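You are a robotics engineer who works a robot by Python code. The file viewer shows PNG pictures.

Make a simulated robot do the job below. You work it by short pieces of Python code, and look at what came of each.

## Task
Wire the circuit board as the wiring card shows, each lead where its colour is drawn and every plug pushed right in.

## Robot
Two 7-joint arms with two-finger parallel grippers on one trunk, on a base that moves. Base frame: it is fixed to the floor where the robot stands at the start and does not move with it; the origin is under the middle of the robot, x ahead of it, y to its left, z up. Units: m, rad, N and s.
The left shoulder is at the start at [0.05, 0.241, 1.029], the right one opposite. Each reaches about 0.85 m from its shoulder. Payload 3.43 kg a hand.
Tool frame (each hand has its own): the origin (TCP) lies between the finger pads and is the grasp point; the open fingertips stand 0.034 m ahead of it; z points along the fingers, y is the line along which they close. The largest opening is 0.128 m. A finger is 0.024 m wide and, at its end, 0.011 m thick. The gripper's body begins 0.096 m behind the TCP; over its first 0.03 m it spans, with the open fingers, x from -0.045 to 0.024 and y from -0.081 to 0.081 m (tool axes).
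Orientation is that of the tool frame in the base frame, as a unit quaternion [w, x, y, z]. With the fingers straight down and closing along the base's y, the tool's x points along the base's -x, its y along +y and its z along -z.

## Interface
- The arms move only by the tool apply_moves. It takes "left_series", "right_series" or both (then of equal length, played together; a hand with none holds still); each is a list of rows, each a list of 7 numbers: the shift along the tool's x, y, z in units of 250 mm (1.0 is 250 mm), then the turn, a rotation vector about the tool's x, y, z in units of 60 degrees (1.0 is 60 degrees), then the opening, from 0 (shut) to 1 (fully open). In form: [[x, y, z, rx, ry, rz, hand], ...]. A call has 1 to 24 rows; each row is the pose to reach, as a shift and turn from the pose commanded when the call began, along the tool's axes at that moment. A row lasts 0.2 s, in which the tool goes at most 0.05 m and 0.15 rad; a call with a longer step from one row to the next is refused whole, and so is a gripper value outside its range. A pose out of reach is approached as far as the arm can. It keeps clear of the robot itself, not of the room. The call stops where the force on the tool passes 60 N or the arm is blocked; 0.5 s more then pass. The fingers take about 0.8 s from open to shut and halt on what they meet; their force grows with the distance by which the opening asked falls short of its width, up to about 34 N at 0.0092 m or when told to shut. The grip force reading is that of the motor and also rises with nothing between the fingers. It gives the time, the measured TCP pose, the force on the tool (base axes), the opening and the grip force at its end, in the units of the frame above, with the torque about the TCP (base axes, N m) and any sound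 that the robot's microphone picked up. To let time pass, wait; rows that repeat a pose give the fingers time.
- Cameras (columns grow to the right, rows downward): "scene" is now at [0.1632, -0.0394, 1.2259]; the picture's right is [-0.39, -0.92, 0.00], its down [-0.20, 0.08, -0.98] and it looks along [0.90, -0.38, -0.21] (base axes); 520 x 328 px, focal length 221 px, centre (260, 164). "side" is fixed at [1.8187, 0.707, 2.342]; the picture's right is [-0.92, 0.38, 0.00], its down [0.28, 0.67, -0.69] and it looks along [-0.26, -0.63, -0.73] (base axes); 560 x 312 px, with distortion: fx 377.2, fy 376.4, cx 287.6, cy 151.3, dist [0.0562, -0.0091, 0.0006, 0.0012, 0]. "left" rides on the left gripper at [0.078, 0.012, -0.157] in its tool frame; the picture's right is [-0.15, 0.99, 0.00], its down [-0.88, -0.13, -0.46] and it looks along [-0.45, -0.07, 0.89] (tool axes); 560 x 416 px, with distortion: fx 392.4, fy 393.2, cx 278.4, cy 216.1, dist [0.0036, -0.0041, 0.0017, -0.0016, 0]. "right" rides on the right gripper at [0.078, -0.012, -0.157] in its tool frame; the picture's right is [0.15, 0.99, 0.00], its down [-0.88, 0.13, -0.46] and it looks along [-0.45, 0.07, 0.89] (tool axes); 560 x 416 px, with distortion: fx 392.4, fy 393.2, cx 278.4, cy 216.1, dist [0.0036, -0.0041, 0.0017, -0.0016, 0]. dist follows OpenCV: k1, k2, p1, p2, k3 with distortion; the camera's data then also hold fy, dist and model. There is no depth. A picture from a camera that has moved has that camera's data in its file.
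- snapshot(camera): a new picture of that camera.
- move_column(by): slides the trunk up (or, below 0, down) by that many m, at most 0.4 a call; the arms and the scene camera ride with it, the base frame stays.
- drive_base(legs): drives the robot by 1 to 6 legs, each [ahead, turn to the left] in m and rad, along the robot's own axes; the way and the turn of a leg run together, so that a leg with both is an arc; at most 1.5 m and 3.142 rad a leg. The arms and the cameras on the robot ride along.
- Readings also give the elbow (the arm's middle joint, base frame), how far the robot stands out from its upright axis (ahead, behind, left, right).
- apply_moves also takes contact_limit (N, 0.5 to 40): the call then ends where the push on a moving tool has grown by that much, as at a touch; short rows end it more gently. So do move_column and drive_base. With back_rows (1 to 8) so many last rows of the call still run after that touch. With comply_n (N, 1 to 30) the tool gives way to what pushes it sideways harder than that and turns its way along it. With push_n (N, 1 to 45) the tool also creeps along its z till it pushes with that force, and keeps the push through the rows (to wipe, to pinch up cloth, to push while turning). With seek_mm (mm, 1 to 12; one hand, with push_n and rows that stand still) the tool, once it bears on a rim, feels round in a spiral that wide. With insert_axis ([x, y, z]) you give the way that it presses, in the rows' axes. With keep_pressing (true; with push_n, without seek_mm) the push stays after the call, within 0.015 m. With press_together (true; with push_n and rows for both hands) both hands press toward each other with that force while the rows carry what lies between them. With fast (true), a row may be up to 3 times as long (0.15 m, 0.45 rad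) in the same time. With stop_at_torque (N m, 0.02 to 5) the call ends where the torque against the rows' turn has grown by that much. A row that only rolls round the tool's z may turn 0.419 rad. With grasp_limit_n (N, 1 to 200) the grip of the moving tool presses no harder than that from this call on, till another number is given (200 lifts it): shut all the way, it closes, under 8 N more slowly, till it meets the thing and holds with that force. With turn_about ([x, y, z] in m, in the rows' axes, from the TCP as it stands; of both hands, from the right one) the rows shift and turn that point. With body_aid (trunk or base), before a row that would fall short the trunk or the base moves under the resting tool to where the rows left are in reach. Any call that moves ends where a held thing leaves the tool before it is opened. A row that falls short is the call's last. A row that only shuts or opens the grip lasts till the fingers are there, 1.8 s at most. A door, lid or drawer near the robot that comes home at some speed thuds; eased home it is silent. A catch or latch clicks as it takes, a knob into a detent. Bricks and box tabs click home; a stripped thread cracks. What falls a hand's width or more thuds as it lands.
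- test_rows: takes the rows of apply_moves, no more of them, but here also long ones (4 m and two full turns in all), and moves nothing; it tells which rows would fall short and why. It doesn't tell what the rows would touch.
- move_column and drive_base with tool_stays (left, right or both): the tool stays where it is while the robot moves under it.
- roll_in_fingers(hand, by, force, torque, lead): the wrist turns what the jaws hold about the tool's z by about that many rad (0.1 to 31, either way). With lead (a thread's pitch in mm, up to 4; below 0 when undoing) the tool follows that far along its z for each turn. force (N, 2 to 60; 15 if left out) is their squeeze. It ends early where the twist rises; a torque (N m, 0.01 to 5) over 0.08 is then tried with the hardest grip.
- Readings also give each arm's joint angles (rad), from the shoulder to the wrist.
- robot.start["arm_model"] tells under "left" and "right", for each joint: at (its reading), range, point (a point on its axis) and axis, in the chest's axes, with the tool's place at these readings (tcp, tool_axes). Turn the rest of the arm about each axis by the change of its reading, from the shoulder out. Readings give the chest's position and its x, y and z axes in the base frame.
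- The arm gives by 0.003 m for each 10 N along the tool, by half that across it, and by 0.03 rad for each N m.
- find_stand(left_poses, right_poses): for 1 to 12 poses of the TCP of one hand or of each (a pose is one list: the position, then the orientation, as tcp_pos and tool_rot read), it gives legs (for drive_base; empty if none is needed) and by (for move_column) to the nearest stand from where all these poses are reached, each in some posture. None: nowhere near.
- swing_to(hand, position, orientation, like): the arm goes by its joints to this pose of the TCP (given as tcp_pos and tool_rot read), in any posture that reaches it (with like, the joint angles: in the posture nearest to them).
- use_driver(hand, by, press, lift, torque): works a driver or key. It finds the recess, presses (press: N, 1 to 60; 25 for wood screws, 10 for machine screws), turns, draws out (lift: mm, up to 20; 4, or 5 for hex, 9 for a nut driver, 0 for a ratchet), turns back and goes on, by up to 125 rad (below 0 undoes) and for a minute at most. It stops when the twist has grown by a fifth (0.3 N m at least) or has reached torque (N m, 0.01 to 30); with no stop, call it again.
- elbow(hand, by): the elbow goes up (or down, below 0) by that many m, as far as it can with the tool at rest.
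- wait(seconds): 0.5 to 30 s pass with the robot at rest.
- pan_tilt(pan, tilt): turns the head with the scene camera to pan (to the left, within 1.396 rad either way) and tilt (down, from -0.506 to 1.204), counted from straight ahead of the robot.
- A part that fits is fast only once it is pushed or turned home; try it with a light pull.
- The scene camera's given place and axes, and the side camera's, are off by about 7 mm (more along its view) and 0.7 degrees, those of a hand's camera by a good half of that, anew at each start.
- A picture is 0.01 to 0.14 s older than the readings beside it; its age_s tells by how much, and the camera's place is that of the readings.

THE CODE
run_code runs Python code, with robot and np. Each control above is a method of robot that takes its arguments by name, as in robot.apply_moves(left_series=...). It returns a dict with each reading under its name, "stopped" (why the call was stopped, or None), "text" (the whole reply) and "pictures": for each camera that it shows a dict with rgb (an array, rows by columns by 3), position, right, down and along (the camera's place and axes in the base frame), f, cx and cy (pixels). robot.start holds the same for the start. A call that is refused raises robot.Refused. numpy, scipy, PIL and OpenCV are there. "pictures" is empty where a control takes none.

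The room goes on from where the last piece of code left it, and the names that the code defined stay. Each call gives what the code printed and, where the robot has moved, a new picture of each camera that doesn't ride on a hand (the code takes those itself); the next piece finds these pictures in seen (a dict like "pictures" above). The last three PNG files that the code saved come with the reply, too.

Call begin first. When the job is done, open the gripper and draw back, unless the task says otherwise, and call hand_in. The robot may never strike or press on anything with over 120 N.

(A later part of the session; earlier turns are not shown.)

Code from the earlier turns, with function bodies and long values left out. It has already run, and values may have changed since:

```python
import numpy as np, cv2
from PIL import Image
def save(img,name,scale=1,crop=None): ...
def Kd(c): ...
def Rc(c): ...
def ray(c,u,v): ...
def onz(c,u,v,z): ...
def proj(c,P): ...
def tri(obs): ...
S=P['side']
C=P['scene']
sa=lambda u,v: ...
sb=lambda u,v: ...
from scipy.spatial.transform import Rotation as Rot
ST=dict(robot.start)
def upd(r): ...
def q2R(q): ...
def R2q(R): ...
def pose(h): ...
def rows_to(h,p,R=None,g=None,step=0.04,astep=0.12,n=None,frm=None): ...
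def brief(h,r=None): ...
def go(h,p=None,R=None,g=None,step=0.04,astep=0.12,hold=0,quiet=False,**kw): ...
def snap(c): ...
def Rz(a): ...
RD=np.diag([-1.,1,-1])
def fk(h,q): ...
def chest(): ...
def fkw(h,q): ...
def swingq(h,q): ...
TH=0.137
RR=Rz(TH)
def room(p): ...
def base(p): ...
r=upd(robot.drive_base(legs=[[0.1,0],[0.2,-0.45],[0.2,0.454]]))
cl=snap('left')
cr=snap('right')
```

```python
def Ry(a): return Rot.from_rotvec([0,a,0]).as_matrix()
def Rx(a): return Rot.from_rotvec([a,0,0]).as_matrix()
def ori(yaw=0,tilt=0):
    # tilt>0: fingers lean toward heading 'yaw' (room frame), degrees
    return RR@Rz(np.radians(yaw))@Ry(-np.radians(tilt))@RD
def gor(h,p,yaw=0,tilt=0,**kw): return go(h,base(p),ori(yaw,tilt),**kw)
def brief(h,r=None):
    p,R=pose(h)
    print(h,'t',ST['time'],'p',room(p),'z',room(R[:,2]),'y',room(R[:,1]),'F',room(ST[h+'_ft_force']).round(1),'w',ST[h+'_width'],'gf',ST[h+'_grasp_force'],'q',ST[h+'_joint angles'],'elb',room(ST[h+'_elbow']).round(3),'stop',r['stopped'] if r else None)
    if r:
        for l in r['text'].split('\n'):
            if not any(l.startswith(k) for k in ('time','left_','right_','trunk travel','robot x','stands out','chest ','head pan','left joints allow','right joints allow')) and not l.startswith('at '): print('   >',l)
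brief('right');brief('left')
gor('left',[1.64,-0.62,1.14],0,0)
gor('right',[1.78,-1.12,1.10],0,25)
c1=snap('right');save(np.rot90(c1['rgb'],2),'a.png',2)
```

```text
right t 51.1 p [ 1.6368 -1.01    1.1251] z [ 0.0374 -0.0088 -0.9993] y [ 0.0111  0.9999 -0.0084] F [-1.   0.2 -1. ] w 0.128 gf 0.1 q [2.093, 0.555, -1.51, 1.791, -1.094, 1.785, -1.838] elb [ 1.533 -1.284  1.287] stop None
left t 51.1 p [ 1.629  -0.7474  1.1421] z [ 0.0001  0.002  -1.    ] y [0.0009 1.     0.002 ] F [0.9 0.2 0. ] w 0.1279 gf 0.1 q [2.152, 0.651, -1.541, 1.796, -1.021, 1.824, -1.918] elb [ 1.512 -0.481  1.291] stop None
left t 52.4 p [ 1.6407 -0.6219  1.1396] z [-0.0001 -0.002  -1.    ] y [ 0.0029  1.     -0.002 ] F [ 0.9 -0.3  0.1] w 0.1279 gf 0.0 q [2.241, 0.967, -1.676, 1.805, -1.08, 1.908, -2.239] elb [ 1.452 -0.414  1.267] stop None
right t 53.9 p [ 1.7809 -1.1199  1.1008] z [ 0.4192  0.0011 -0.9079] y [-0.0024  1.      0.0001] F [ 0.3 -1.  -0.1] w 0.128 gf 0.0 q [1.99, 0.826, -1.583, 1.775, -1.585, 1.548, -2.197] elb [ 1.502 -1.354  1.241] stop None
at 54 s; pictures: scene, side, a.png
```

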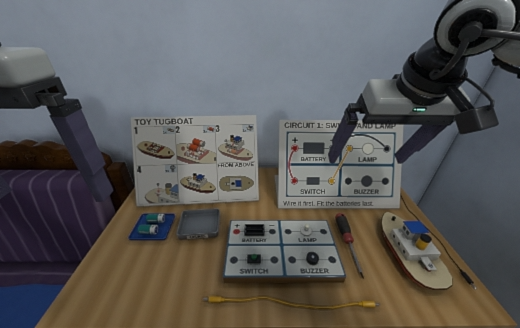

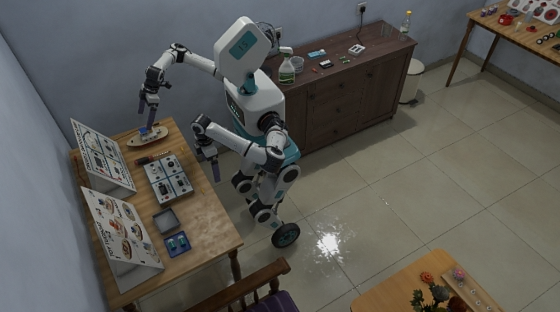

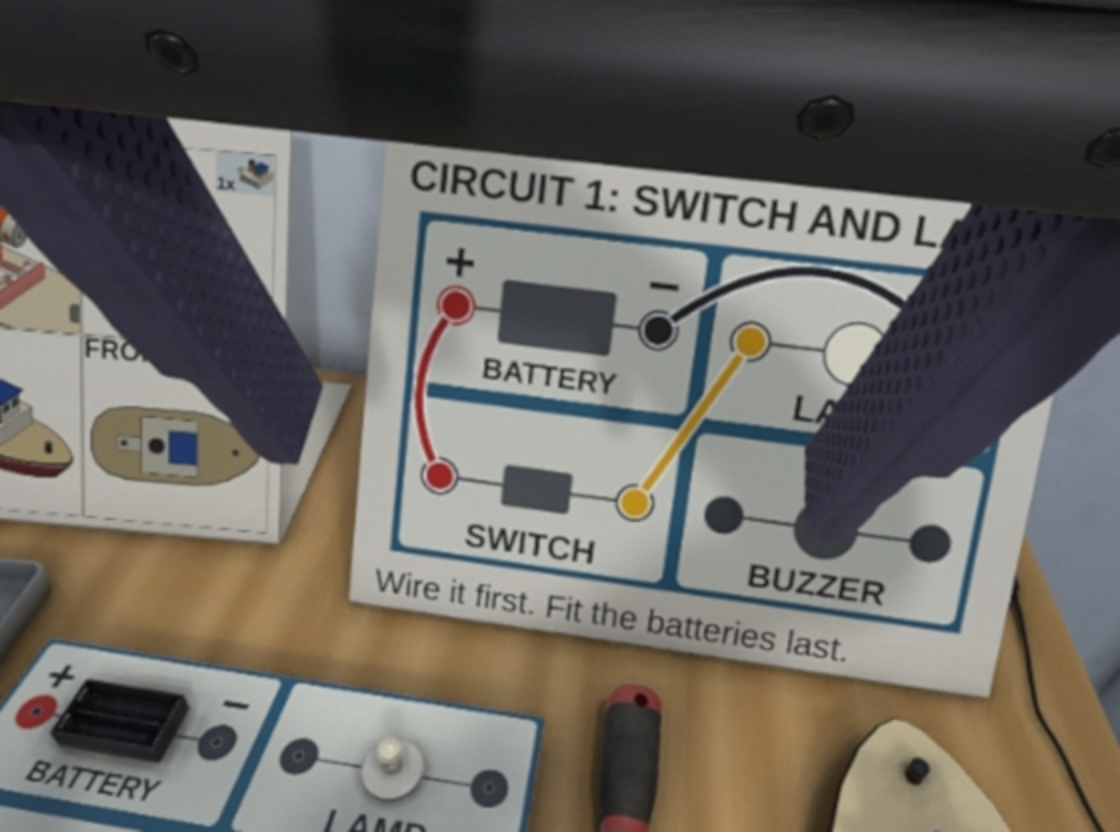

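```python
C2=seen['scene'];S2=seen['side']
save(C2['rgb'],'a.png',4,(120,100,440,240))
save(S2['rgb'],'b.png',8,(60,105,180,215))
def rot180(c,u,v,s=2): return (c,559-(u+0.5)/s+0.5,415-(v+0.5)/s+0.5)
print('card BL',room(onz(*rot180(c1,351,601),0.745)),'BR',room(onz(*rot180(c1,991,695),0.745)))
print('tug card BR',room(onz(*rot180(c1,278,543),0.745)),'rear',room(onz(*rot180(c1,350,384),0.745)))
```

```text
card BL [ 1.9721 -0.9661  0.745 ] BR [ 1.9761 -1.4084  0.745 ]
tug card BR [ 2.0129 -0.8947  0.745 ] rear [ 2.2123 -0.8798  0.745 ]
at 54 s; pictures: a.png, b.png
```

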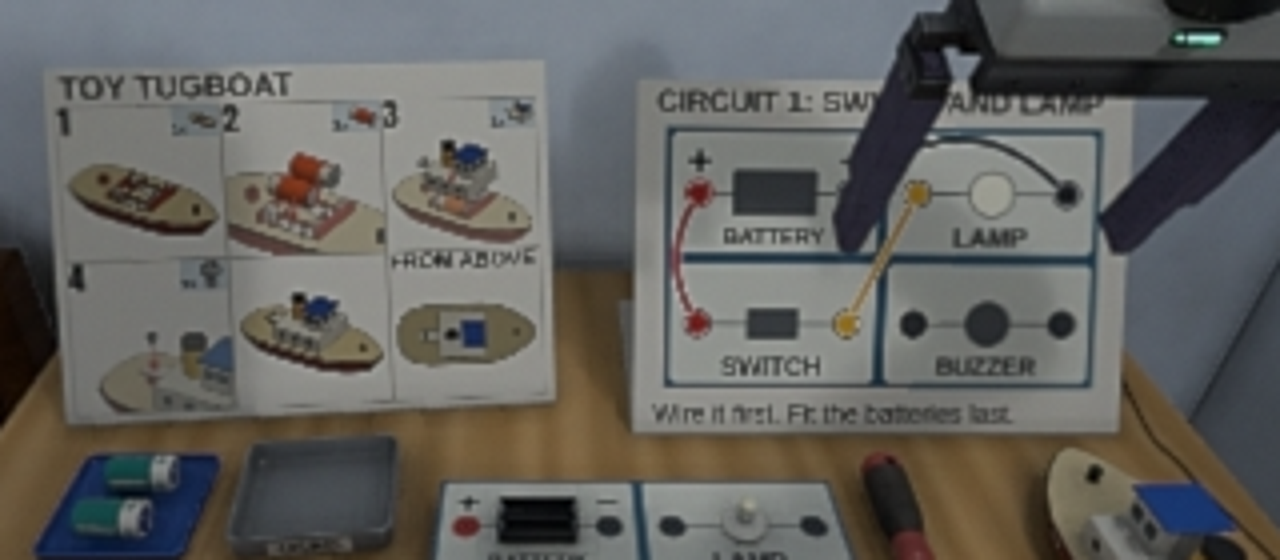

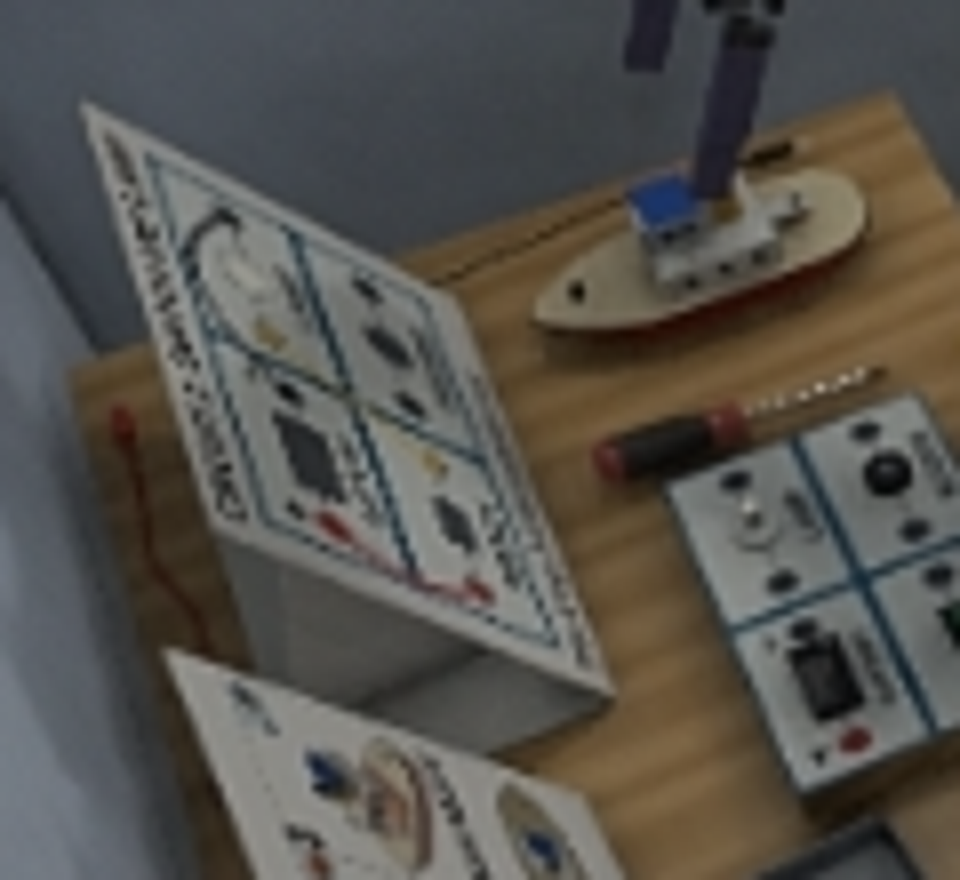

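```python
sa=lambda u,v:(C2,120+(u+.5)/4-.5,100+(v+.5)/4-.5)
sb=lambda u,v:(S2,60+(u+.5)/8-.5,105+(v+.5)/8-.5)
def T(n,*o):
    p,e=tri(list(o));print(n,room(p),e);return p
T('card TL',sa(638,80),sb(213,530))
T('card TL',rot180(c1,386,143),sb(213,530))
T('card TR',sa(1137,82),sb(82,100))
T('card BL',sa(633,432),sb(614,695),rot180(c1,351,601))
T('card BR',sa(1119,432),sb(455,293),rot180(c1,991,695))
T('tug TR',sa(545,61),sb(164,648))
for n,(u,v) in dict(rearL=(470,765),red=(121,425),red2=(150,560),red3=(208,650),BR=(68,375),blk=(770,155),FR=(890,92)).items(): print(n,room(onz(*sb(u,v),0.745)))
print('rearL',room(onz(*sa(620,300),0.745)),'back edge',room(onz(*sa(590,270),0.745)))
print('wall corner (floor)',room(onz(C,150+688/5,110+540/5,0)), room(onz(C,150+400/5,110+625/5,0)))
print(ST['stands out'],ST['trunk travel left (down, up)'])
```

```text
card TL [ 2.1155 -0.9678  1.0185] [0.0083, 0.0083]
card TL [ 2.116  -0.9695  1.0247] [0.0027, 0.0027]
card TR [ 2.1189 -1.3939  1.0147] [0.0089, 0.0089]
card BL [ 1.9634 -0.9688  0.76  ] [0.0119, 0.0114, 0.0028]
card BR [ 1.9673 -1.3971  0.7559] [0.0149, 0.011, 0.0042]
tug TR [ 2.153  -0.8894  1.021 ] [0.009, 0.009]
rearL [ 2.063  -0.9863  0.745 ]
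red [ 2.2    -1.4094  0.745 ]
red2 [ 2.2051 -1.2688  0.745 ]
red3 [ 2.1868 -1.1683  0.745 ]
BR [ 2.2232 -1.4792  0.745 ]
blk [ 1.7259 -1.4593  0.745 ]
FR [ 1.6224 -1.4844  0.745 ]
rearL [ 2.1601 -0.96    0.745 ] back edge [ 2.2153 -0.9299  0.745 ]
wall corner (floor) [ 2.1333 -1.6324  0.    ] [ 2.1287 -0.8688  0.    ]
[0.556, 0.28, 0.55, 0.517] [-0.321, 0.08]
at 54 s; pictures: none, as the robot has not moved
```

```python
def draw(c,pts,name,scale,crop,col=(255,0,0),lines=None):
    im=Image.fromarray(c['rgb']).crop(crop);im=im.resize((im.width*scale,im.height*scale),Image.BICUBIC)
    a=np.array(im)
    f=lambda P:[tuple(np.round((x-np.array(crop[:2])+.5)*scale-.5).astype(int).tolist()) for x in proj(c,P)]
    if len(pts):
        for x in f(pts): cv2.circle(a,x,3,col,-1)
    for L in (lines or []):
        q=f(L)
        for i in range(len(q)-1): cv2.line(a,q[i],q[i+1],(0,255,0),1)
    Image.fromarray(a).save(name)
c0=room(ST['chest position'])
L=[[base([c0[0]+dx,c0[1]+dy,z]) for z in (0,0.45,0.75,1.15)] for dx,dy in ((0,0.2),(0.1,0.2),(0.2,0.2),(0.3,0.2))]
draw(S2,[p for l in L for p in l],'a.png',4,(130,10,350,270),lines=L)
def pz(p,R): return [float(x) for x in base(p)]+R2q(R)
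for yaw,tilt in ((0,0),(90,0),(-90,0),(0,20),(45,30),(90,45),(30,45)):
    r=robot.find_stand(right_poses=[pz([2.19,-1.40,0.785],ori(yaw,tilt))])
    print(yaw,tilt,r['text'] if isinstance(r,dict) else r)
```

```text
0 0 legs: [[0.0, -1.107], [0.3354, 0.0], [0.0, 2.154]]
by: -0.2
90 0 legs: [[0.0, -1.107], [0.3354, 0.0], [0.0, 2.154]]
by: -0.2
-90 0 legs: [[0.0, -1.107], [0.3354, 0.0], [0.0, 2.154]]
by: -0.2
0 20 legs: [[0.0, -1.107], [0.3354, 0.0], [0.0, 2.154]]
by: -0.2
45 30 legs: [[0.0, -1.107], [0.3354, 0.0], [0.0, 2.154]]
by: -0.2
90 45 legs: None
by: None
30 45 legs: [[0.0, -1.107], [0.3354, 0.0], [0.0, 1.63]]
by: -0.2
at 54 s; pictures: scene, side, a.png
```

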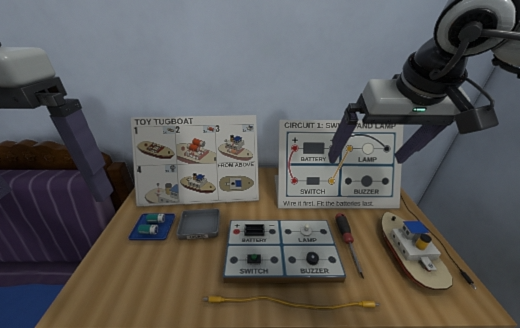

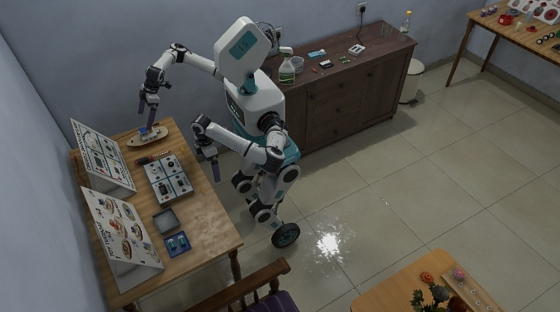

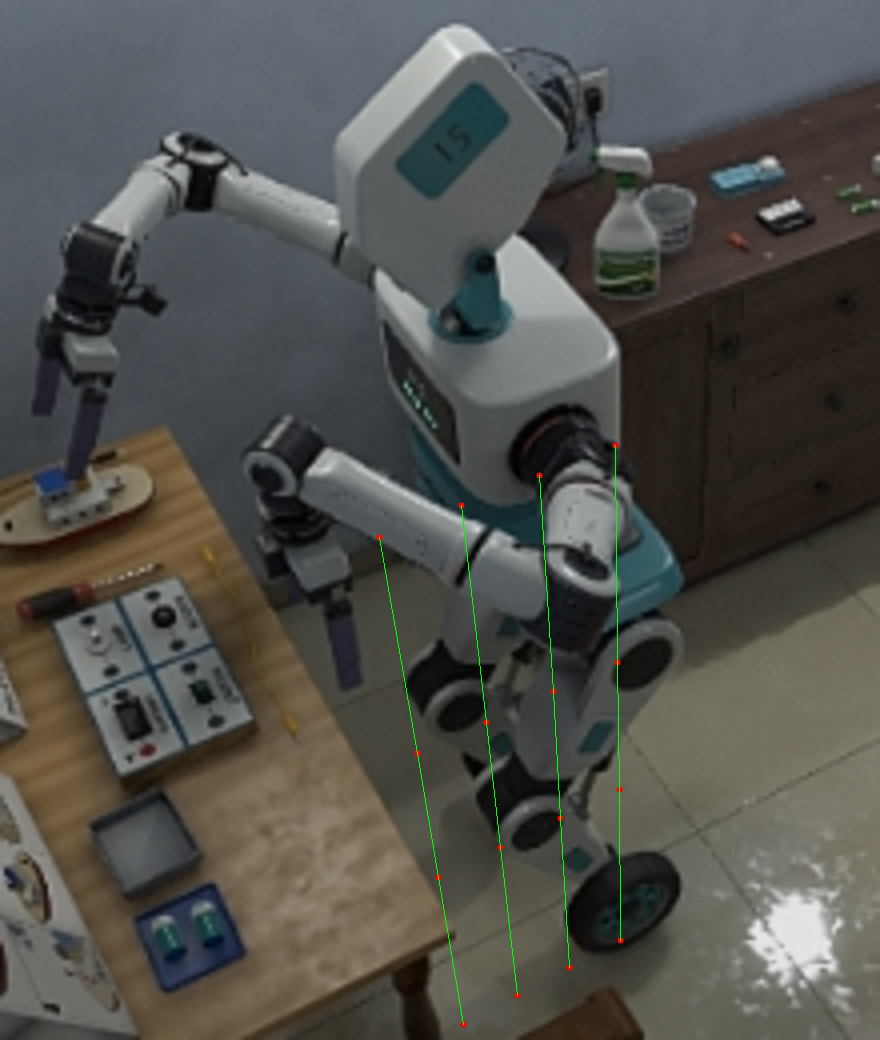

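```python
r=upd(robot.move_column(by=-0.05))
VW={'left':[],'right':[]}
def view(h,store=True):
    robot.wait(seconds=0.5)
    c=snap(h);c=dict(c);c['tp'],c['tR']=pose(h);c['hand']=h
    if store: VW[h].append(c)
    return c
def lookpose(target,yaw,tilt,dist,h):
    R=ori(yaw,tilt)
    cam=np.array([0.078,0.012 if h=='left' else -0.012,-0.157])
    d=np.array([-0.30,-0.05 if h=='left' else 0.05,0.95]);d/=np.linalg.norm(d)
    p=base(target)-R@(cam+d*dist)
    return p,R
def mosaic(cs,name,cols=3,scale=1):
    ims=[c['rgb'] if isinstance(c,dict) else c for c in cs]
    while len(ims)%cols: ims.append(np.zeros_like(ims[0]))
    save(np.vstack([np.hstack(ims[i:i+cols]) for i in range(0,len(ims),cols)]),name,scale)
BC=[1.80,-0.995,0.775]
for yaw,tilt,dist in ((0,0,0.40),(0,25,0.38),(35,10,0.38),(70,10,0.38),(70,-20,0.38),(-25,-10,0.38)):
    p,R=lookpose(BC,yaw,tilt,dist,'right')
    r=go('right',p,R);view('right')
mosaic(VW['right'],'a.png')
```

```text
right t 56.4 p [ 1.7572 -1.0032  0.9962] z [-0.0023 -0.0039 -1.    ] y [ 0.0009  1.     -0.0039] F [-0.5  0.3  0.3] w 0.128 gf 0.1 q [1.871, 0.398, -1.599, 1.381, -1.316, 1.712, -2.149] elb [ 1.581 -1.238  1.187] stop None
right t 58.1 p [ 1.6795 -1.0027  0.9462] z [ 0.4321  0.0017 -0.9018] y [-0.0008  1.      0.0015] F [-0.4 -0.   0.6] w 0.128 gf 0.0 q [1.908, 0.618, -1.702, 2.187, -1.754, 1.461, -1.56] elb [ 1.549 -1.301  1.185] stop None
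right t 60.2 p [ 1.747  -1.0422  0.9695] z [ 0.1327  0.104  -0.9857] y [-0.5761  0.8174  0.0087] F [ 1.   0.1 -0.4] w 0.128 gf 0.0 q [1.859, 0.66, -1.637, 1.691, -1.393, 1.496, -2.723] elb [ 1.544 -1.31   1.174] stop None
right t 61.7 p [ 1.7598 -1.0495  0.9716] z [ 0.1085  0.133  -0.9852] y [-0.7431  0.6691  0.0085] F [ 1.  -0.3 -0.6] w 0.128 gf 0.0 q [1.721, 0.658, -1.457, 1.609, -1.456, 1.599, -3.012] elb [ 1.551 -1.313  1.14 ] stop None
   > right hand out of reach, approached as far as the arm can: row 3 (row 3: joint 7 at its end (1 is at the shoulder); short by 0.005 m and 0.07 rad)
right t 62.8 p [ 1.7619 -1.0477  0.9692] z [ 0.107   0.1245 -0.9864] y [-0.7481  0.6635  0.0026] F [0.1 0.5 0.1] w 0.128 gf 0.0 q [1.614, 0.625, -1.288, 1.595, -1.546, 1.714, -3.012] elb [ 1.562 -1.3    1.11 ] stop None
   > right hand out of reach, approached as far as the arm can: row 1 (row 1: joint 7 at its end (1 is at the shoulder); short by 0.016 m and 0.105 rad)
right t 66.1 p [ 1.7963 -1.0011  0.9837] z [-0.1594  0.0722 -0.9846] y [ 0.4251  0.9052 -0.0025] F [ 0.1 -0.4 -0.2] w 0.128 gf 0.1 q [1.712, 0.253, -1.429, 0.963, -1.393, 1.862, -1.941] elb [ 1.602 -1.195  1.149] stop None
at 67 s; pictures: scene, side, a.png
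```

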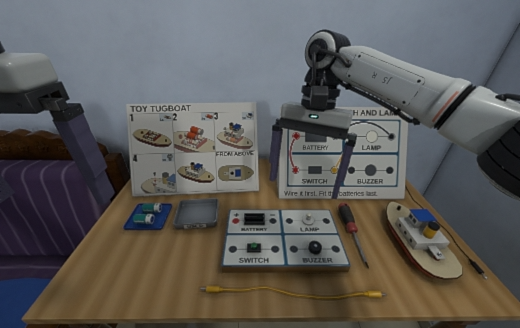

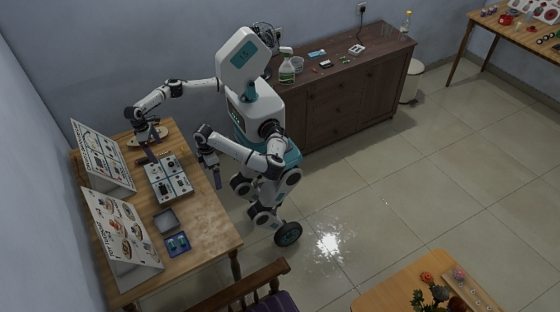

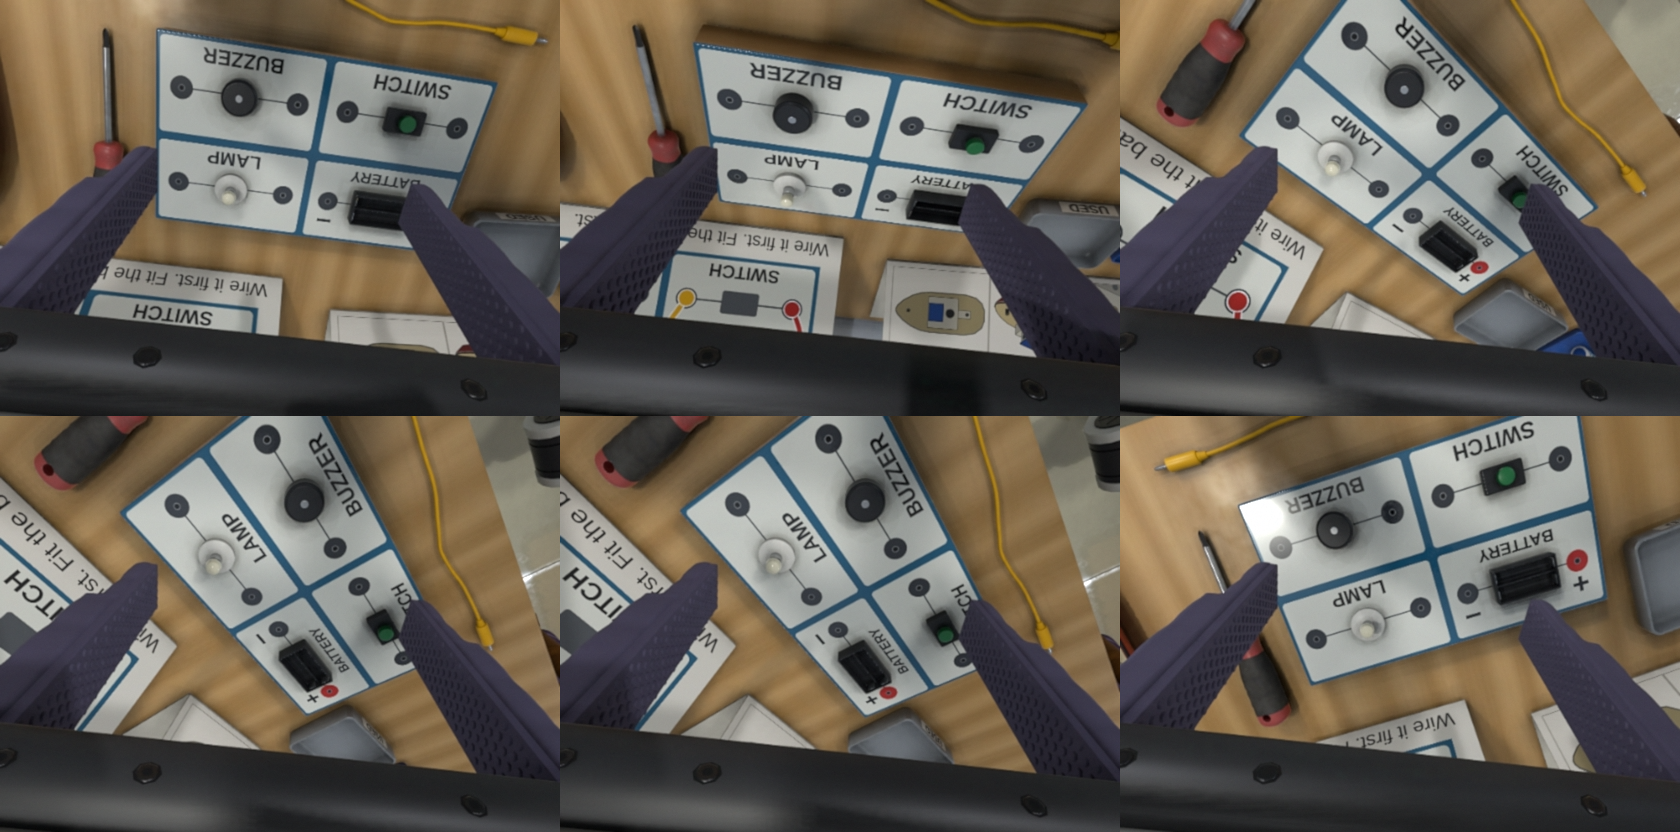

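```python
for tgt,yaw,tilt,dist in ((BC,-70,-10,0.36),(BC,-110,-20,0.36),(BC,-170,-30,0.36),([1.80,-0.95,0.775],-170,-45,0.30),([1.80,-0.95,0.775],-90,-10,0.30),([1.80,-1.0,0.775],-20,15,0.30)):
    p,R=lookpose(tgt,yaw,tilt,dist,'right')
    print(room(p))
    r=go('right',p,R);view('right')
mosaic(VW['right'][6:],'a.png')
```

```text
[ 1.7952 -0.9994  0.9633]
right t 68.3 p [ 1.7952 -1.0008  0.9631] z [-0.0579  0.1596 -0.9855] y [ 0.9402  0.3405 -0.0001] F [ 0.3 -0.2 -0.3] w 0.128 gf 0.0 q [1.67, 0.389, -1.428, 1.192, -1.398, 1.693, -1.087] elb [ 1.591 -1.236  1.134] stop None
[ 1.7823 -1.0259  0.96  ]
right t 70.5 p [ 1.7822 -1.0246  0.9602] z [ 0.1152  0.3202 -0.9403] y [ 0.94   -0.3413 -0.0011] F [ 0.5 -0.7 -0.1] w 0.128 gf 0.0 q [1.667, 0.67, -1.436, 1.539, -1.382, 1.438, -0.34] elb [ 1.552 -1.313  1.123] stop None
[ 1.7333 -1.0006  0.9511]
right t 73.1 p [ 1.7353 -1.0025  0.9518] z [ 0.4948  0.0914 -0.8642] y [ 0.1716 -0.9852 -0.006 ] F [0.3 0.6 0. ] w 0.128 gf 0.0 q [1.728, 0.674, -1.543, 2.079, -1.899, 1.443, 1.258] elb [ 1.551 -1.314  1.136] stop None
[ 1.7184 -0.9613  0.8747]
right t 74.7 p [ 1.717  -0.9606  0.8745] z [ 0.6944  0.1222 -0.7091] y [ 0.1775 -0.9841  0.0042] F [-0.2 -1.4 -0.2] w 0.128 gf 0.1 q [1.522, 0.562, -1.754, 2.248, -2.525, 1.442, 1.628] elb [ 1.569 -1.288  1.085] stop None
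[ 1.797  -0.9603  0.9039]
right t 78.1 p [ 1.7951 -0.9609  0.9023] z [-0.0064  0.1768 -0.9842] y [ 1.      0.0027 -0.006 ] F [-0.1 -0.6  0.4] w 0.128 gf 0.1 q [1.682, 0.347, -1.662, 1.255, -1.339, 1.421, -0.684] elb [ 1.593 -1.224  1.139] stop None
[ 1.7566 -0.9874  0.8962]
right t 81.2 p [ 1.7577 -0.9872  0.8973] z [ 0.2506 -0.0928 -0.9636] y [ 0.3425  0.9395 -0.0014] F [ 0.4  0.2 -0.7] w 0.128 gf 0.0 q [1.777, 0.405, -1.772, 1.688, -1.667, 1.447, -1.51] elb [ 1.585 -1.243  1.163] stop None
at 82 s; pictures: scene, side, a.png
```

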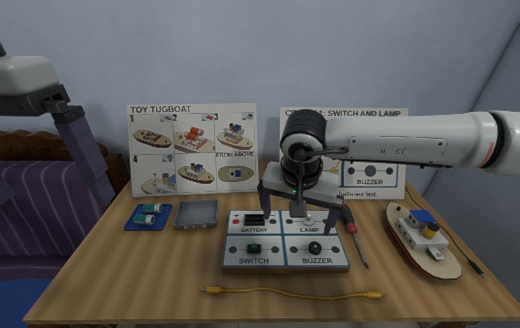

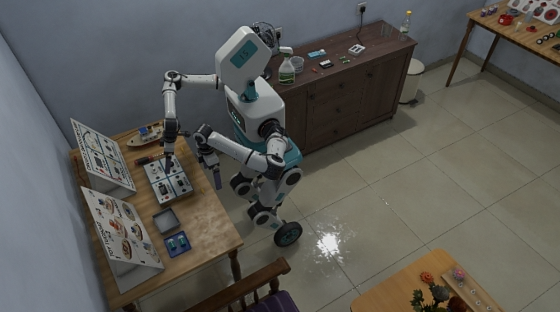

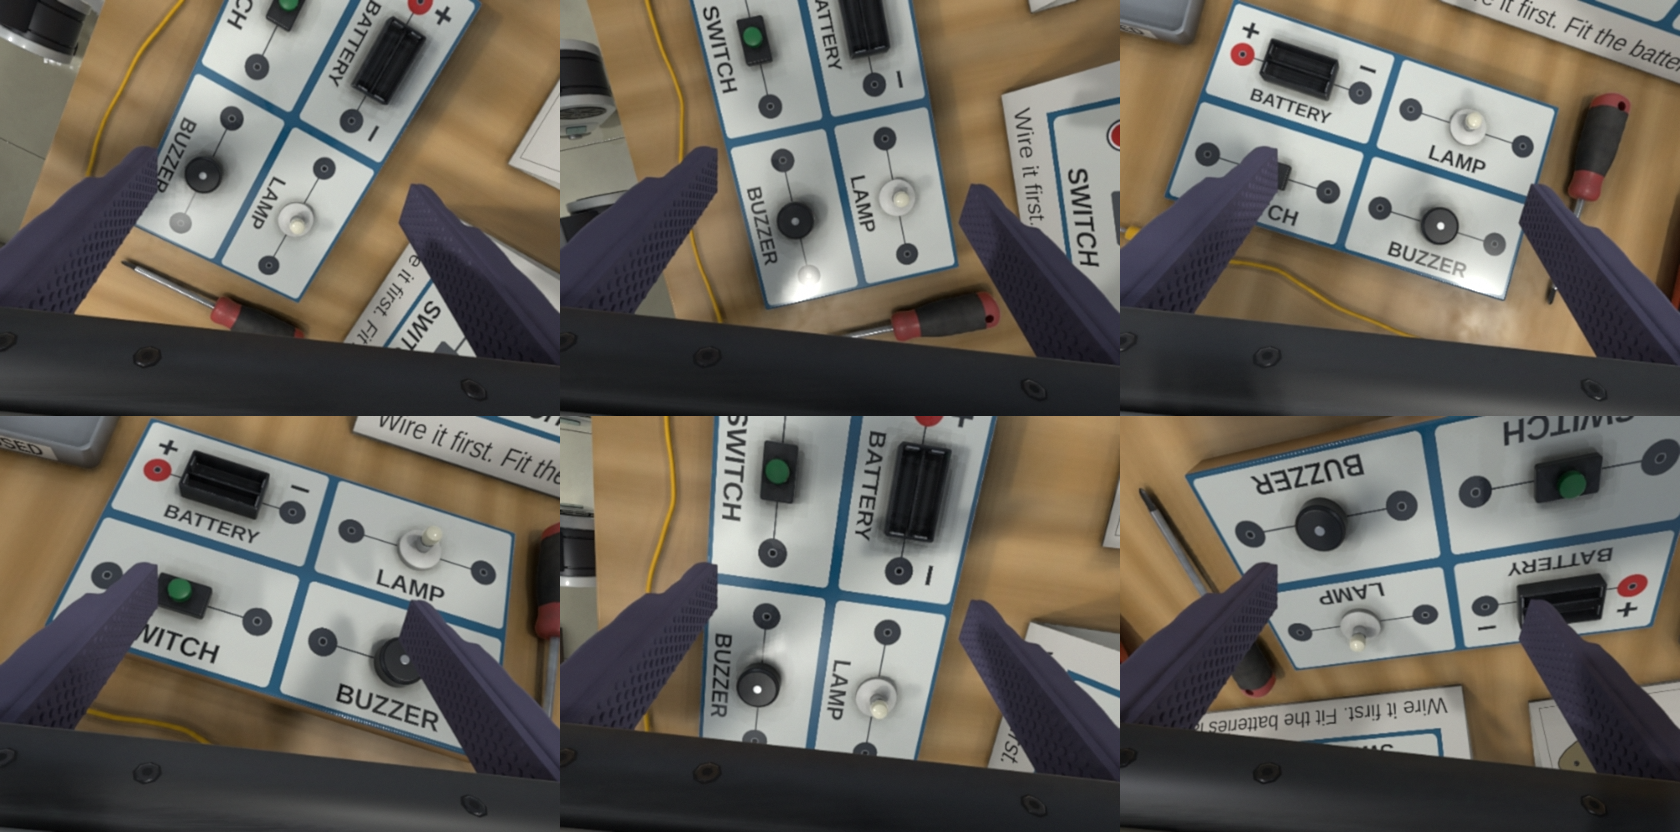

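```python
gor('right',[1.66,-1.25,1.02],0,10)
for tgt,yaw,tilt,dist in (([1.80,-0.95,0.775],0,5,0.38),([1.80,-0.95,0.775],-20,25,0.34),([1.80,-0.97,0.775],35,10,0.36),([1.80,-0.97,0.775],75,-10,0.36),([1.80,-0.97,0.775],115,-25,0.36),([1.80,-0.97,0.775],160,-30,0.36),([1.80,-0.95,0.775],150,-45,0.30),([1.80,-0.93,0.775],80,-15,0.30),([1.80,-0.93,0.775],10,15,0.30)):
    p,R=lookpose(tgt,yaw,tilt,dist,'left')
    r=go('left',p,R);view('left')
gor('left',[1.66,-0.65,1.02],0,10)
mosaic(VW['left'],'a.png')
```

```text
right t 83.7 p [ 1.6593 -1.2489  1.0215] z [ 0.174   0.0042 -0.9847] y [-0.002   1.      0.0039] F [-0.1 -0.3 -0.3] w 0.128 gf 0.1 q [2.019, 1.278, -1.597, 1.979, -1.398, 1.754, -2.428] elb [ 1.4   -1.427  1.153] stop None
left t 85.9 p [ 1.7487 -0.9445  0.9763] z [ 0.0801  0.0006 -0.9968] y [-0.0032  1.      0.0004] F [-0.3 -0.4  0.1] w 0.1279 gf 0.1 q [1.932, -0.009, -1.756, 1.183, -1.243, 1.51, -1.979] elb [ 1.591 -0.676  1.213] stop None
left t 87.7 p [ 1.7147 -0.9124  0.916 ] z [ 0.4067 -0.151  -0.901 ] y [ 0.3424  0.9396 -0.0029] F [-0.1  0.1 -1. ] w 0.1279 gf 0.0 q [1.967, 0.267, -1.908, 1.895, -1.724, 1.105, -1.794] elb [ 1.582 -0.59   1.216] stop None
left t 90.4 p [ 1.744  -1.0008  0.9521] z [ 0.1386  0.1053 -0.9847] y [-0.5744  0.8185  0.0067] F [0.8 0.4 0. ] w 0.1279 gf 0.1 q [1.897, -0.269, -1.806, 0.956, -1.297, 1.546, -1.347] elb [ 1.58  -0.759  1.195] stop None
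left t 92.7 p [ 1.7962 -0.9663  0.964 ] z [-0.0465 -0.1716 -0.9841] y [-0.9651  0.2618 -0.0001] F [-0.  -0.2  0.2] w 0.1279 gf 0.0 q [1.805, -0.119, -1.719, 0.752, -1.136, 1.524, -0.974] elb [ 1.598 -0.713  1.174] stop None
left t 95.1 p [ 1.7733 -0.9265  0.9547] z [ 0.1764 -0.3828 -0.9068] y [-0.9066 -0.4219  0.0017] F [-0.5 -0.  -0.4] w 0.1279 gf 0.0 q [1.901, 0.328, -1.829, 1.515, -1.244, 1.009, -0.009] elb [ 1.587 -0.573  1.202] stop None
left t 97.4 p [ 1.7348 -0.9529  0.9522] z [ 0.4713 -0.1705 -0.8653] y [-0.3415 -0.9399 -0.0008] F [-0.4 -0.9  0.1] w 0.1279 gf 0.1 q [2.175, 0.096, -2.037, 1.773, -1.573, 0.935, 1.354] elb [ 1.558 -0.645  1.275] stop None
left t 98.9 p [ 1.7263 -0.9111  0.8746] z [ 0.6092 -0.3546 -0.7093] y [-0.5028 -0.8644  0.0003] F [-0.2 -0.4 -0.6] w 0.1279 gf 0.1 q [1.997, 0.279, -2.229, 2.105, -2.471, 0.831, 1.817] elb [ 1.58  -0.583  1.221] stop None
left t 102.0 p [ 1.8011 -0.9079  0.9023] z [-0.0411 -0.2533 -0.9665] y [-0.985   0.1728 -0.0034] F [-0.3 -0.7 -0.8] w 0.1279 gf 0.2 q [1.796, 0.129, -1.911, 1.056, -1.012, 1.255, -0.93] elb [ 1.604 -0.636  1.17 ] stop None
left t 105.1 p [ 1.7564 -0.9345  0.8976] z [ 0.2588  0.0485 -0.9647] y [-0.1745  0.9847  0.0027] F [-0.1 -0.1  0.7] w 0.1279 gf 0.1 q [1.932, -0.012, -1.976, 1.403, -1.405, 1.239, -1.604] elb [ 1.593 -0.677  1.21 ] stop None
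left t 107.8 p [ 1.659  -0.6518  1.0174] z [ 0.1711 -0.0096 -0.9852] y [-0.0008  1.     -0.0099] F [ 0.  -0.7  0.9] w 0.1279 gf 0.0 q [2.316, 0.99, -1.955, 2.054, -1.244, 1.518, -2.14] elb [ 1.445 -0.407  1.225] stop None
at 108 s; pictures: scene, side, a.png
```

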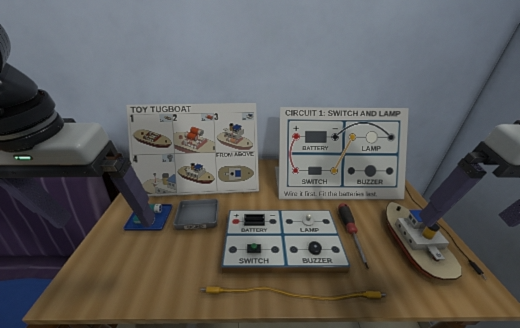

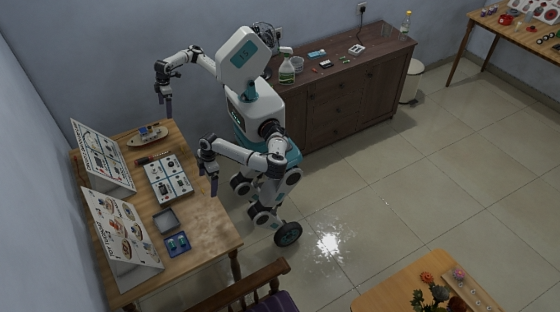

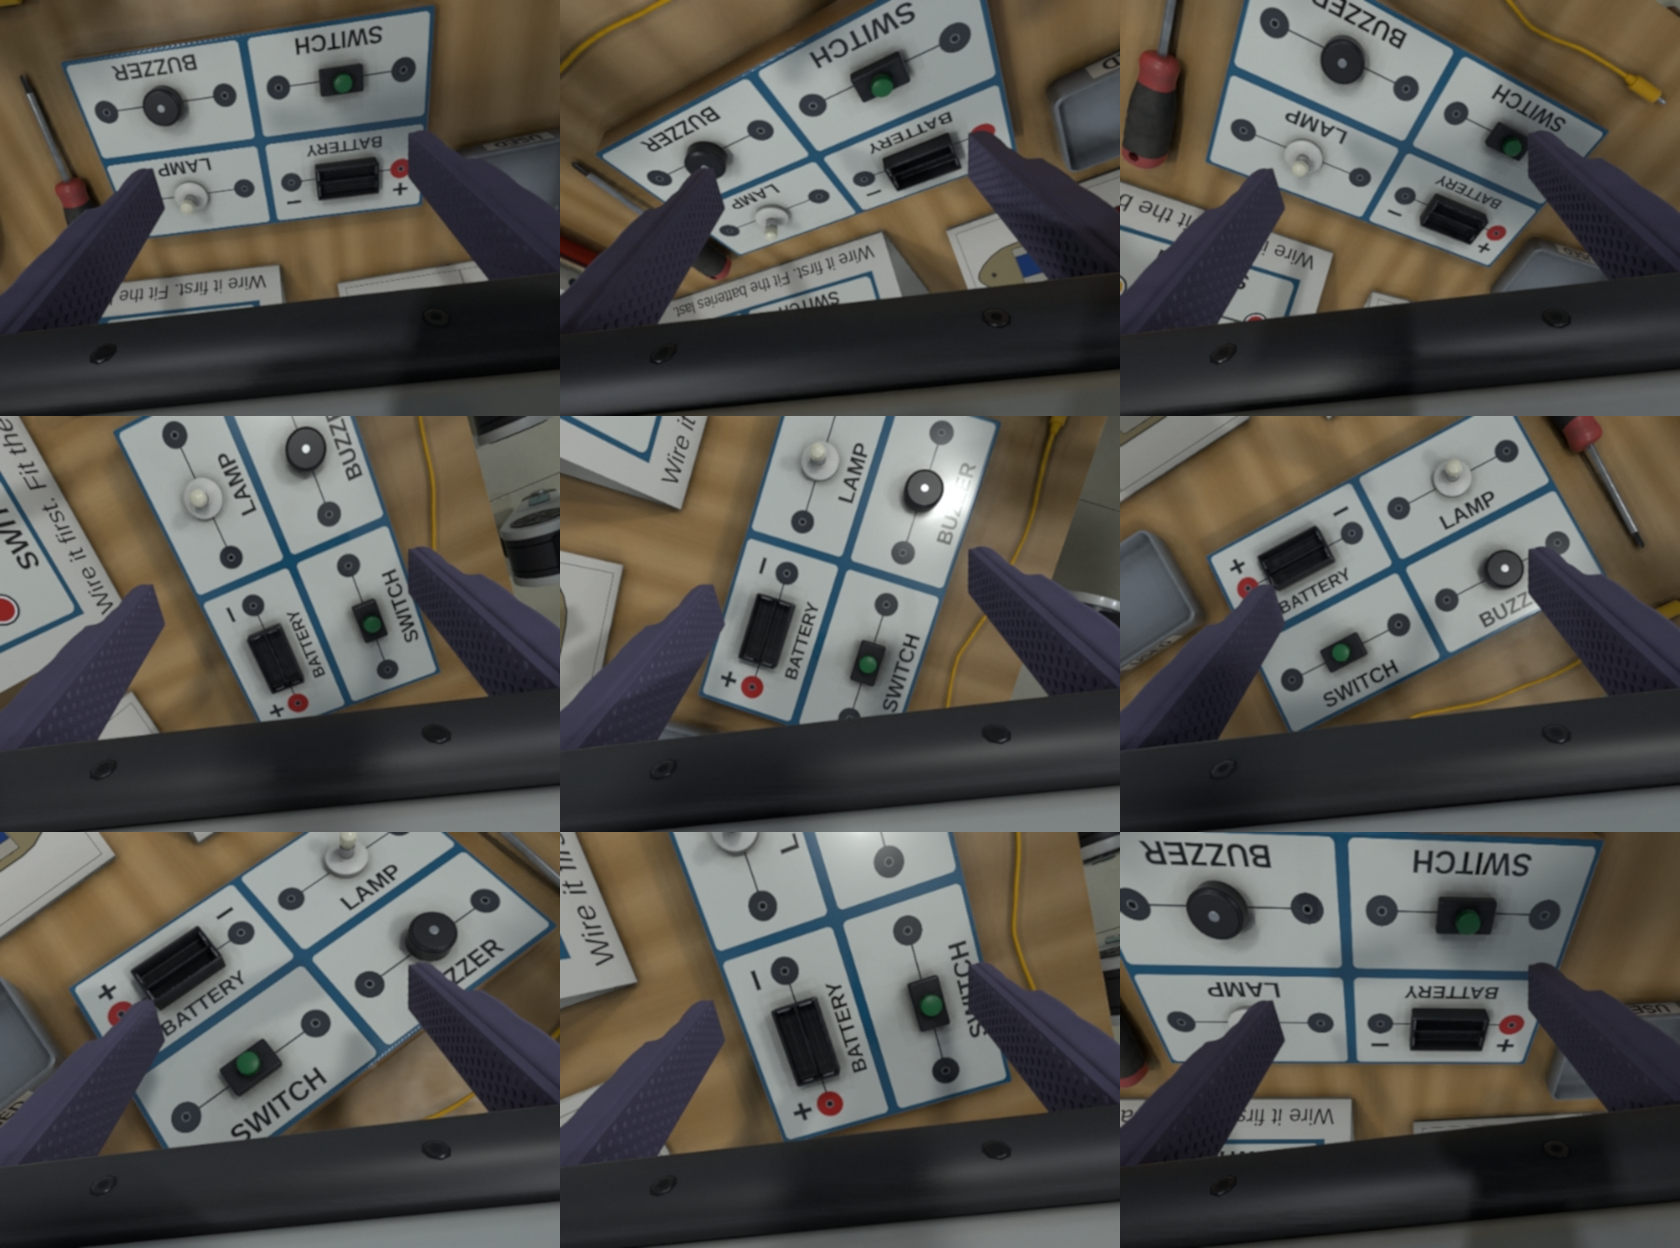

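```python
from scipy.optimize import least_squares
from scipy import ndimage as ndi
V=VW['right']
names=['B+','B-','LL','LR','SL','SR','ZL','ZR']
man={'B+':[(2,359,267),(5,457,144),(8,122,54)],'B-':[(0,328,201),(2,292,215),(8,240,92)],'LL':[(0,283,195),(2,259,189),(8,290,109)],'LR':[(0,178,181),(2,168,118),(8,402,146)],
'SL':[(0,457,128),(5,440,42),(8,87,154)],'SR':[(0,347,112),(2,362,158),(8,208,191)],'ZL':[(0,297,104),(2,328,125),(8,260,208)],'ZR':[(0,181,87),(2,234,36),(8,374,244)]}
SK={n:T(n,*[(V[i],u,v) for i,u,v in man[n]]) for n in names}
COR={'left':np.zeros(6),'right':np.zeros(6)}
def cc(c,cor=None):
    cor=COR[c['hand']] if cor is None else cor
    R=Rc(c);d=dict(c);d['position']=np.array(c['position'])+R@cor[:3]
    R2=R@Rot.from_rotvec(cor[3:]).as_matrix();d['right'],d['down'],d['along']=R2.T
    return d
def rect(c,ctr,half=(0.02,0.02),res=0.00025,ax=None):
    # view of a plane; default: level plane, picture up = room +u, picture right = room -v
    ex,ey=ax if ax is not None else (base([0,-1,0]),base([-1,0,0]))
    a=np.arange(-half[0],half[0]+1e-9,res);b=np.arange(-half[1],half[1]+1e-9,res)
    A,B=np.meshgrid(a,b);Pw=np.array(ctr)+A[...,None]*ex+B[...,None]*ey
    K,d=Kd(c);q=(Pw-np.array(c['position']))@Rc(c)
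    x=q[...,0]/q[...,2];y=q[...,1]/q[...,2];r2=x*x+y*y;k=1+d[0]*r2+d[1]*r2*r2
    xd=x*k+2*d[2]*x*y+d[3]*(r2+2*x*x);yd=y*k+d[2]*(r2+2*y*y)+2*d[3]*x*y
    U=(K[0,0]*xd+K[0,2]).astype(np.float32);Vv=(K[1,1]*yd+K[1,2]).astype(np.float32)
    bad=(q[...,2]<0.01)|(r2>2);U[bad]=-10
    return cv2.remap(c['rgb'],U,Vv,cv2.INTER_CUBIC,borderValue=0),Pw
def detect(c,P0):
    c2=cc(c);im,Pw=rect(c2,P0,(0.018,0.018))
    g=im[...,1].astype(float);n=g.shape[0];m=n//2
    yy,xx=np.mgrid[:n,:n]
    g2=cv2.GaussianBlur(g,(0,0),1.0)
    # coarse: dark disc template
    ker=np.zeros((101,101));rr=np.hypot(*(np.mgrid[:101,:101]-50));ker[(rr<32)]=-1/np.sum(rr<32);ker[(rr>40)&(rr<50)]=1/np.sum((rr>40)&(rr<50))
    s=cv2.filter2D(g2,-1,ker);s[np.hypot(xx-m,yy-m)>28]=-1e9
    cy,cx=np.unravel_index(np.argmax(s),s.shape)
    for it in range(3):
        an=np.linspace(0,2*np.pi,72,endpoint=False);rs=np.arange(24,48,0.25)
        pr=ndi.map_coordinates(g2,[cy+np.outer(np.sin(an),rs),cx+np.outer(np.cos(an),rs)],order=1)
        gr=ndi.gaussian_filter1d(pr,4,axis=1,order=1);k=gr.argmax(1);ok=gr.max(1)>0.5*np.median(gr.max(1))
        ex=cx+np.cos(an)*rs[k];ey=cy+np.sin(an)*rs[k]
        f=least_squares(lambda p:(np.hypot(ex-p[0],ey-p[1])-p[2])[ok],[cx,cy,35],loss='cauchy',f_scale=0.7)
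        cx,cy,rad=f.x
    good=np.mean(np.abs(f.fun)<1.5)*ok.mean()
    Pc=P0+(cx-m)*0.00025*base([0,-1,0])+(cy-m)*0.00025*base([-1,0,0])
    return proj(c2,Pc)[0],good,rad*0.25,s.max()
def bundle():
    global OBS
    OBS=[]
    for h in VW:
        for i,c in enumerate(VW[h]):
            for j,n in enumerate(names):
                uv=proj(cc(c),SK[n])[0]
                if not(12<uv[0]<548 and 12<uv[1]<320):continue
                uv,good,rad,s=detect(c,SK[n])
                if good>0.85 and s>25: OBS.append((h,i,j,uv,rad))
    def res(x):
        Pn=x[12:].reshape(-1,3);out=[]
        cache={(h,i):proj(cc(c,x[:6] if h=='left' else x[6:12]),Pn) for h in VW for i,c in enumerate(VW[h])}
        return np.concatenate([cache[h,i][j]-uv for h,i,j,uv,_ in OBS])
    x0=np.concatenate([COR['left'],COR['right']]+[SK[n] for n in names])
    f=least_squares(res,x0,loss='soft_l1',f_scale=0.5,x_scale=0.001)
    COR['left']=f.x[:6];COR['right']=f.x[6:12]
    for j,n in enumerate(names):SK[n]=f.x[12+3*j:15+3*j]
    print(len(OBS),'rms',np.sqrt(np.mean(f.fun**2)),'rad',np.mean([o[4] for o in OBS]),COR)
    e=f.fun.reshape(-1,2)
    return e
e=bundle();e=bundle()
for h in VW:
    for i in range(len(VW[h])):
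        k=[a for a,o in enumerate(OBS) if o[0]==h and o[1]==i];print(h,i,len(k),e[k].mean(0).round(2),e[k].std(0).round(2))
for n in names:print(n,room(SK[n]))
```

```text
B+ [ 1.8366 -0.8396  0.7915] [0.0006, 0.0028, 0.0034]
B- [ 1.8344 -0.9457  0.7979] [0.0033, 0.0009, 0.0025]
LL [ 1.8331 -0.9908  0.8007] [0.003, 0.0009, 0.0021]
LR [ 1.8331 -1.0924  0.8009] [0.0024, 0.0009, 0.0015]
SL [ 1.7467 -0.8406  0.7943] [0.0018, 0.0024, 0.0042]
SR [ 1.7455 -0.9466  0.8006] [0.0029, 0.0009, 0.0021]
ZL [ 1.7449 -0.9918  0.8018] [0.0028, 0.0009, 0.0019]
ZR [ 1.7454 -1.0927  0.8013] [0.0023, 0.0009, 0.0015]
114 rms 0.9293594298772995 rad 9.639079090378239 {'left': array([-0.0014,  0.0055,  0.0085,  0.0016,  0.0025, -0.0144]), 'right': array([-0.0038, -0.0039,  0.0058, -0.0023,  0.0057, -0.0047])}
136 rms 0.9215333652361724 rad 9.755022604058661 {'left': array([-0.0025,  0.0052,  0.006 , -0.001 ,  0.0048, -0.0117]), 'right': array([-0.004 , -0.0038,  0.0043, -0.0027,  0.0057, -0.003 ])}
left 0 6 [0.82 0.19] [0.14 0.06]
left 1 7 [-0.4  -0.89] [0.25 0.36]
left 2 7 [0.3  0.45] [0.19 0.18]
left 3 7 [ 0.55 -1.33] [0.08 0.21]
left 4 6 [-1.58  2.91] [0.26 0.2 ]
left 5 6 [-0.4  -0.79] [0.15 0.24]
left 6 6 [-0.03 -0.34] [0.11 0.13]
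left 7 6 [1.05 2.81] [0.13 0.5 ]
left 8 7 [-0.58  0.14] [0.34 0.15]
right 0 7 [ 0.48 -0.4 ] [0.22 0.2 ]
right 1 7 [-0.92 -0.06] [0.21 0.19]
right 2 7 [1.19 0.01] [0.15 0.28]
right 3 6 [-1.09  0.89] [0.14 0.23]
right 4 6 [ 1.24 -0.56] [0.26 0.14]
right 5 8 [-0.83  0.66] [0.45 0.15]
right 6 6 [0.54 0.01] [0.19 0.12]
right 7 5 [-0.22  0.5 ] [0.08 0.18]
right 8 8 [ 0.23 -0.42] [0.16 0.17]
right 9 6 [ 0.02 -0.05] [0.22 0.35]
right 10 4 [-0.09  0.86] [0.06 0.07]
right 11 8 [-0.31 -0.36] [0.53 0.07]
B+ [ 1.8357 -0.8414  0.789 ]
B- [ 1.8367 -0.9442  0.7888]
LL [ 1.8371 -0.99    0.7888]
LR [ 1.838  -1.0933  0.7887]
SL [ 1.7465 -0.8414  0.789 ]
SR [ 1.7473 -0.9448  0.7888]
ZL [ 1.7476 -0.9905  0.7888]
ZR [ 1.7479 -1.0939  0.7897]
at 108 s; pictures: none, as the robot has not moved
```

```python
def vw(h): return cc(view(h,False))
YV=[]
for yaw,tilt in ((-90,-27),(-180,-45)):
    p,R=lookpose([1.675,-0.815,0.765],yaw,tilt,0.27,'right')
    if yaw==-90:
        gor('left',[1.66,-0.50,1.05],0,10,quiet=True)
        gor('right',[1.68,-1.0,0.98],-45,0,quiet=True)
    r=go('right',p,R);YV.append(vw('right'))
mosaic(YV,'a.png',2,1.6)
```

```text
right t 113.3 p [ 1.6731 -0.856   0.8555] z [ 0.0033  0.4548 -0.8906] y [1.     0.0004 0.0039] F [-0.3  0.6  0.4] w 0.128 gf 0.0 q [1.655, 0.422, -1.798, 1.791, -1.415, 0.908, -0.272] elb [ 1.587 -1.248  1.128] stop None
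right t 117.3 p [ 1.6073 -0.8147  0.8396] z [ 0.7048  0.0034 -0.7094] y [ 0.001  -1.     -0.0038] F [-0.9  0.5  0.1] w 0.128 gf 0.0 q [1.538, -0.197, -1.888, 1.998, -2.349, 1.794, 2.236] elb [ 1.601 -1.058  1.089] stop None
at 118 s; pictures: scene, side, a.png
```

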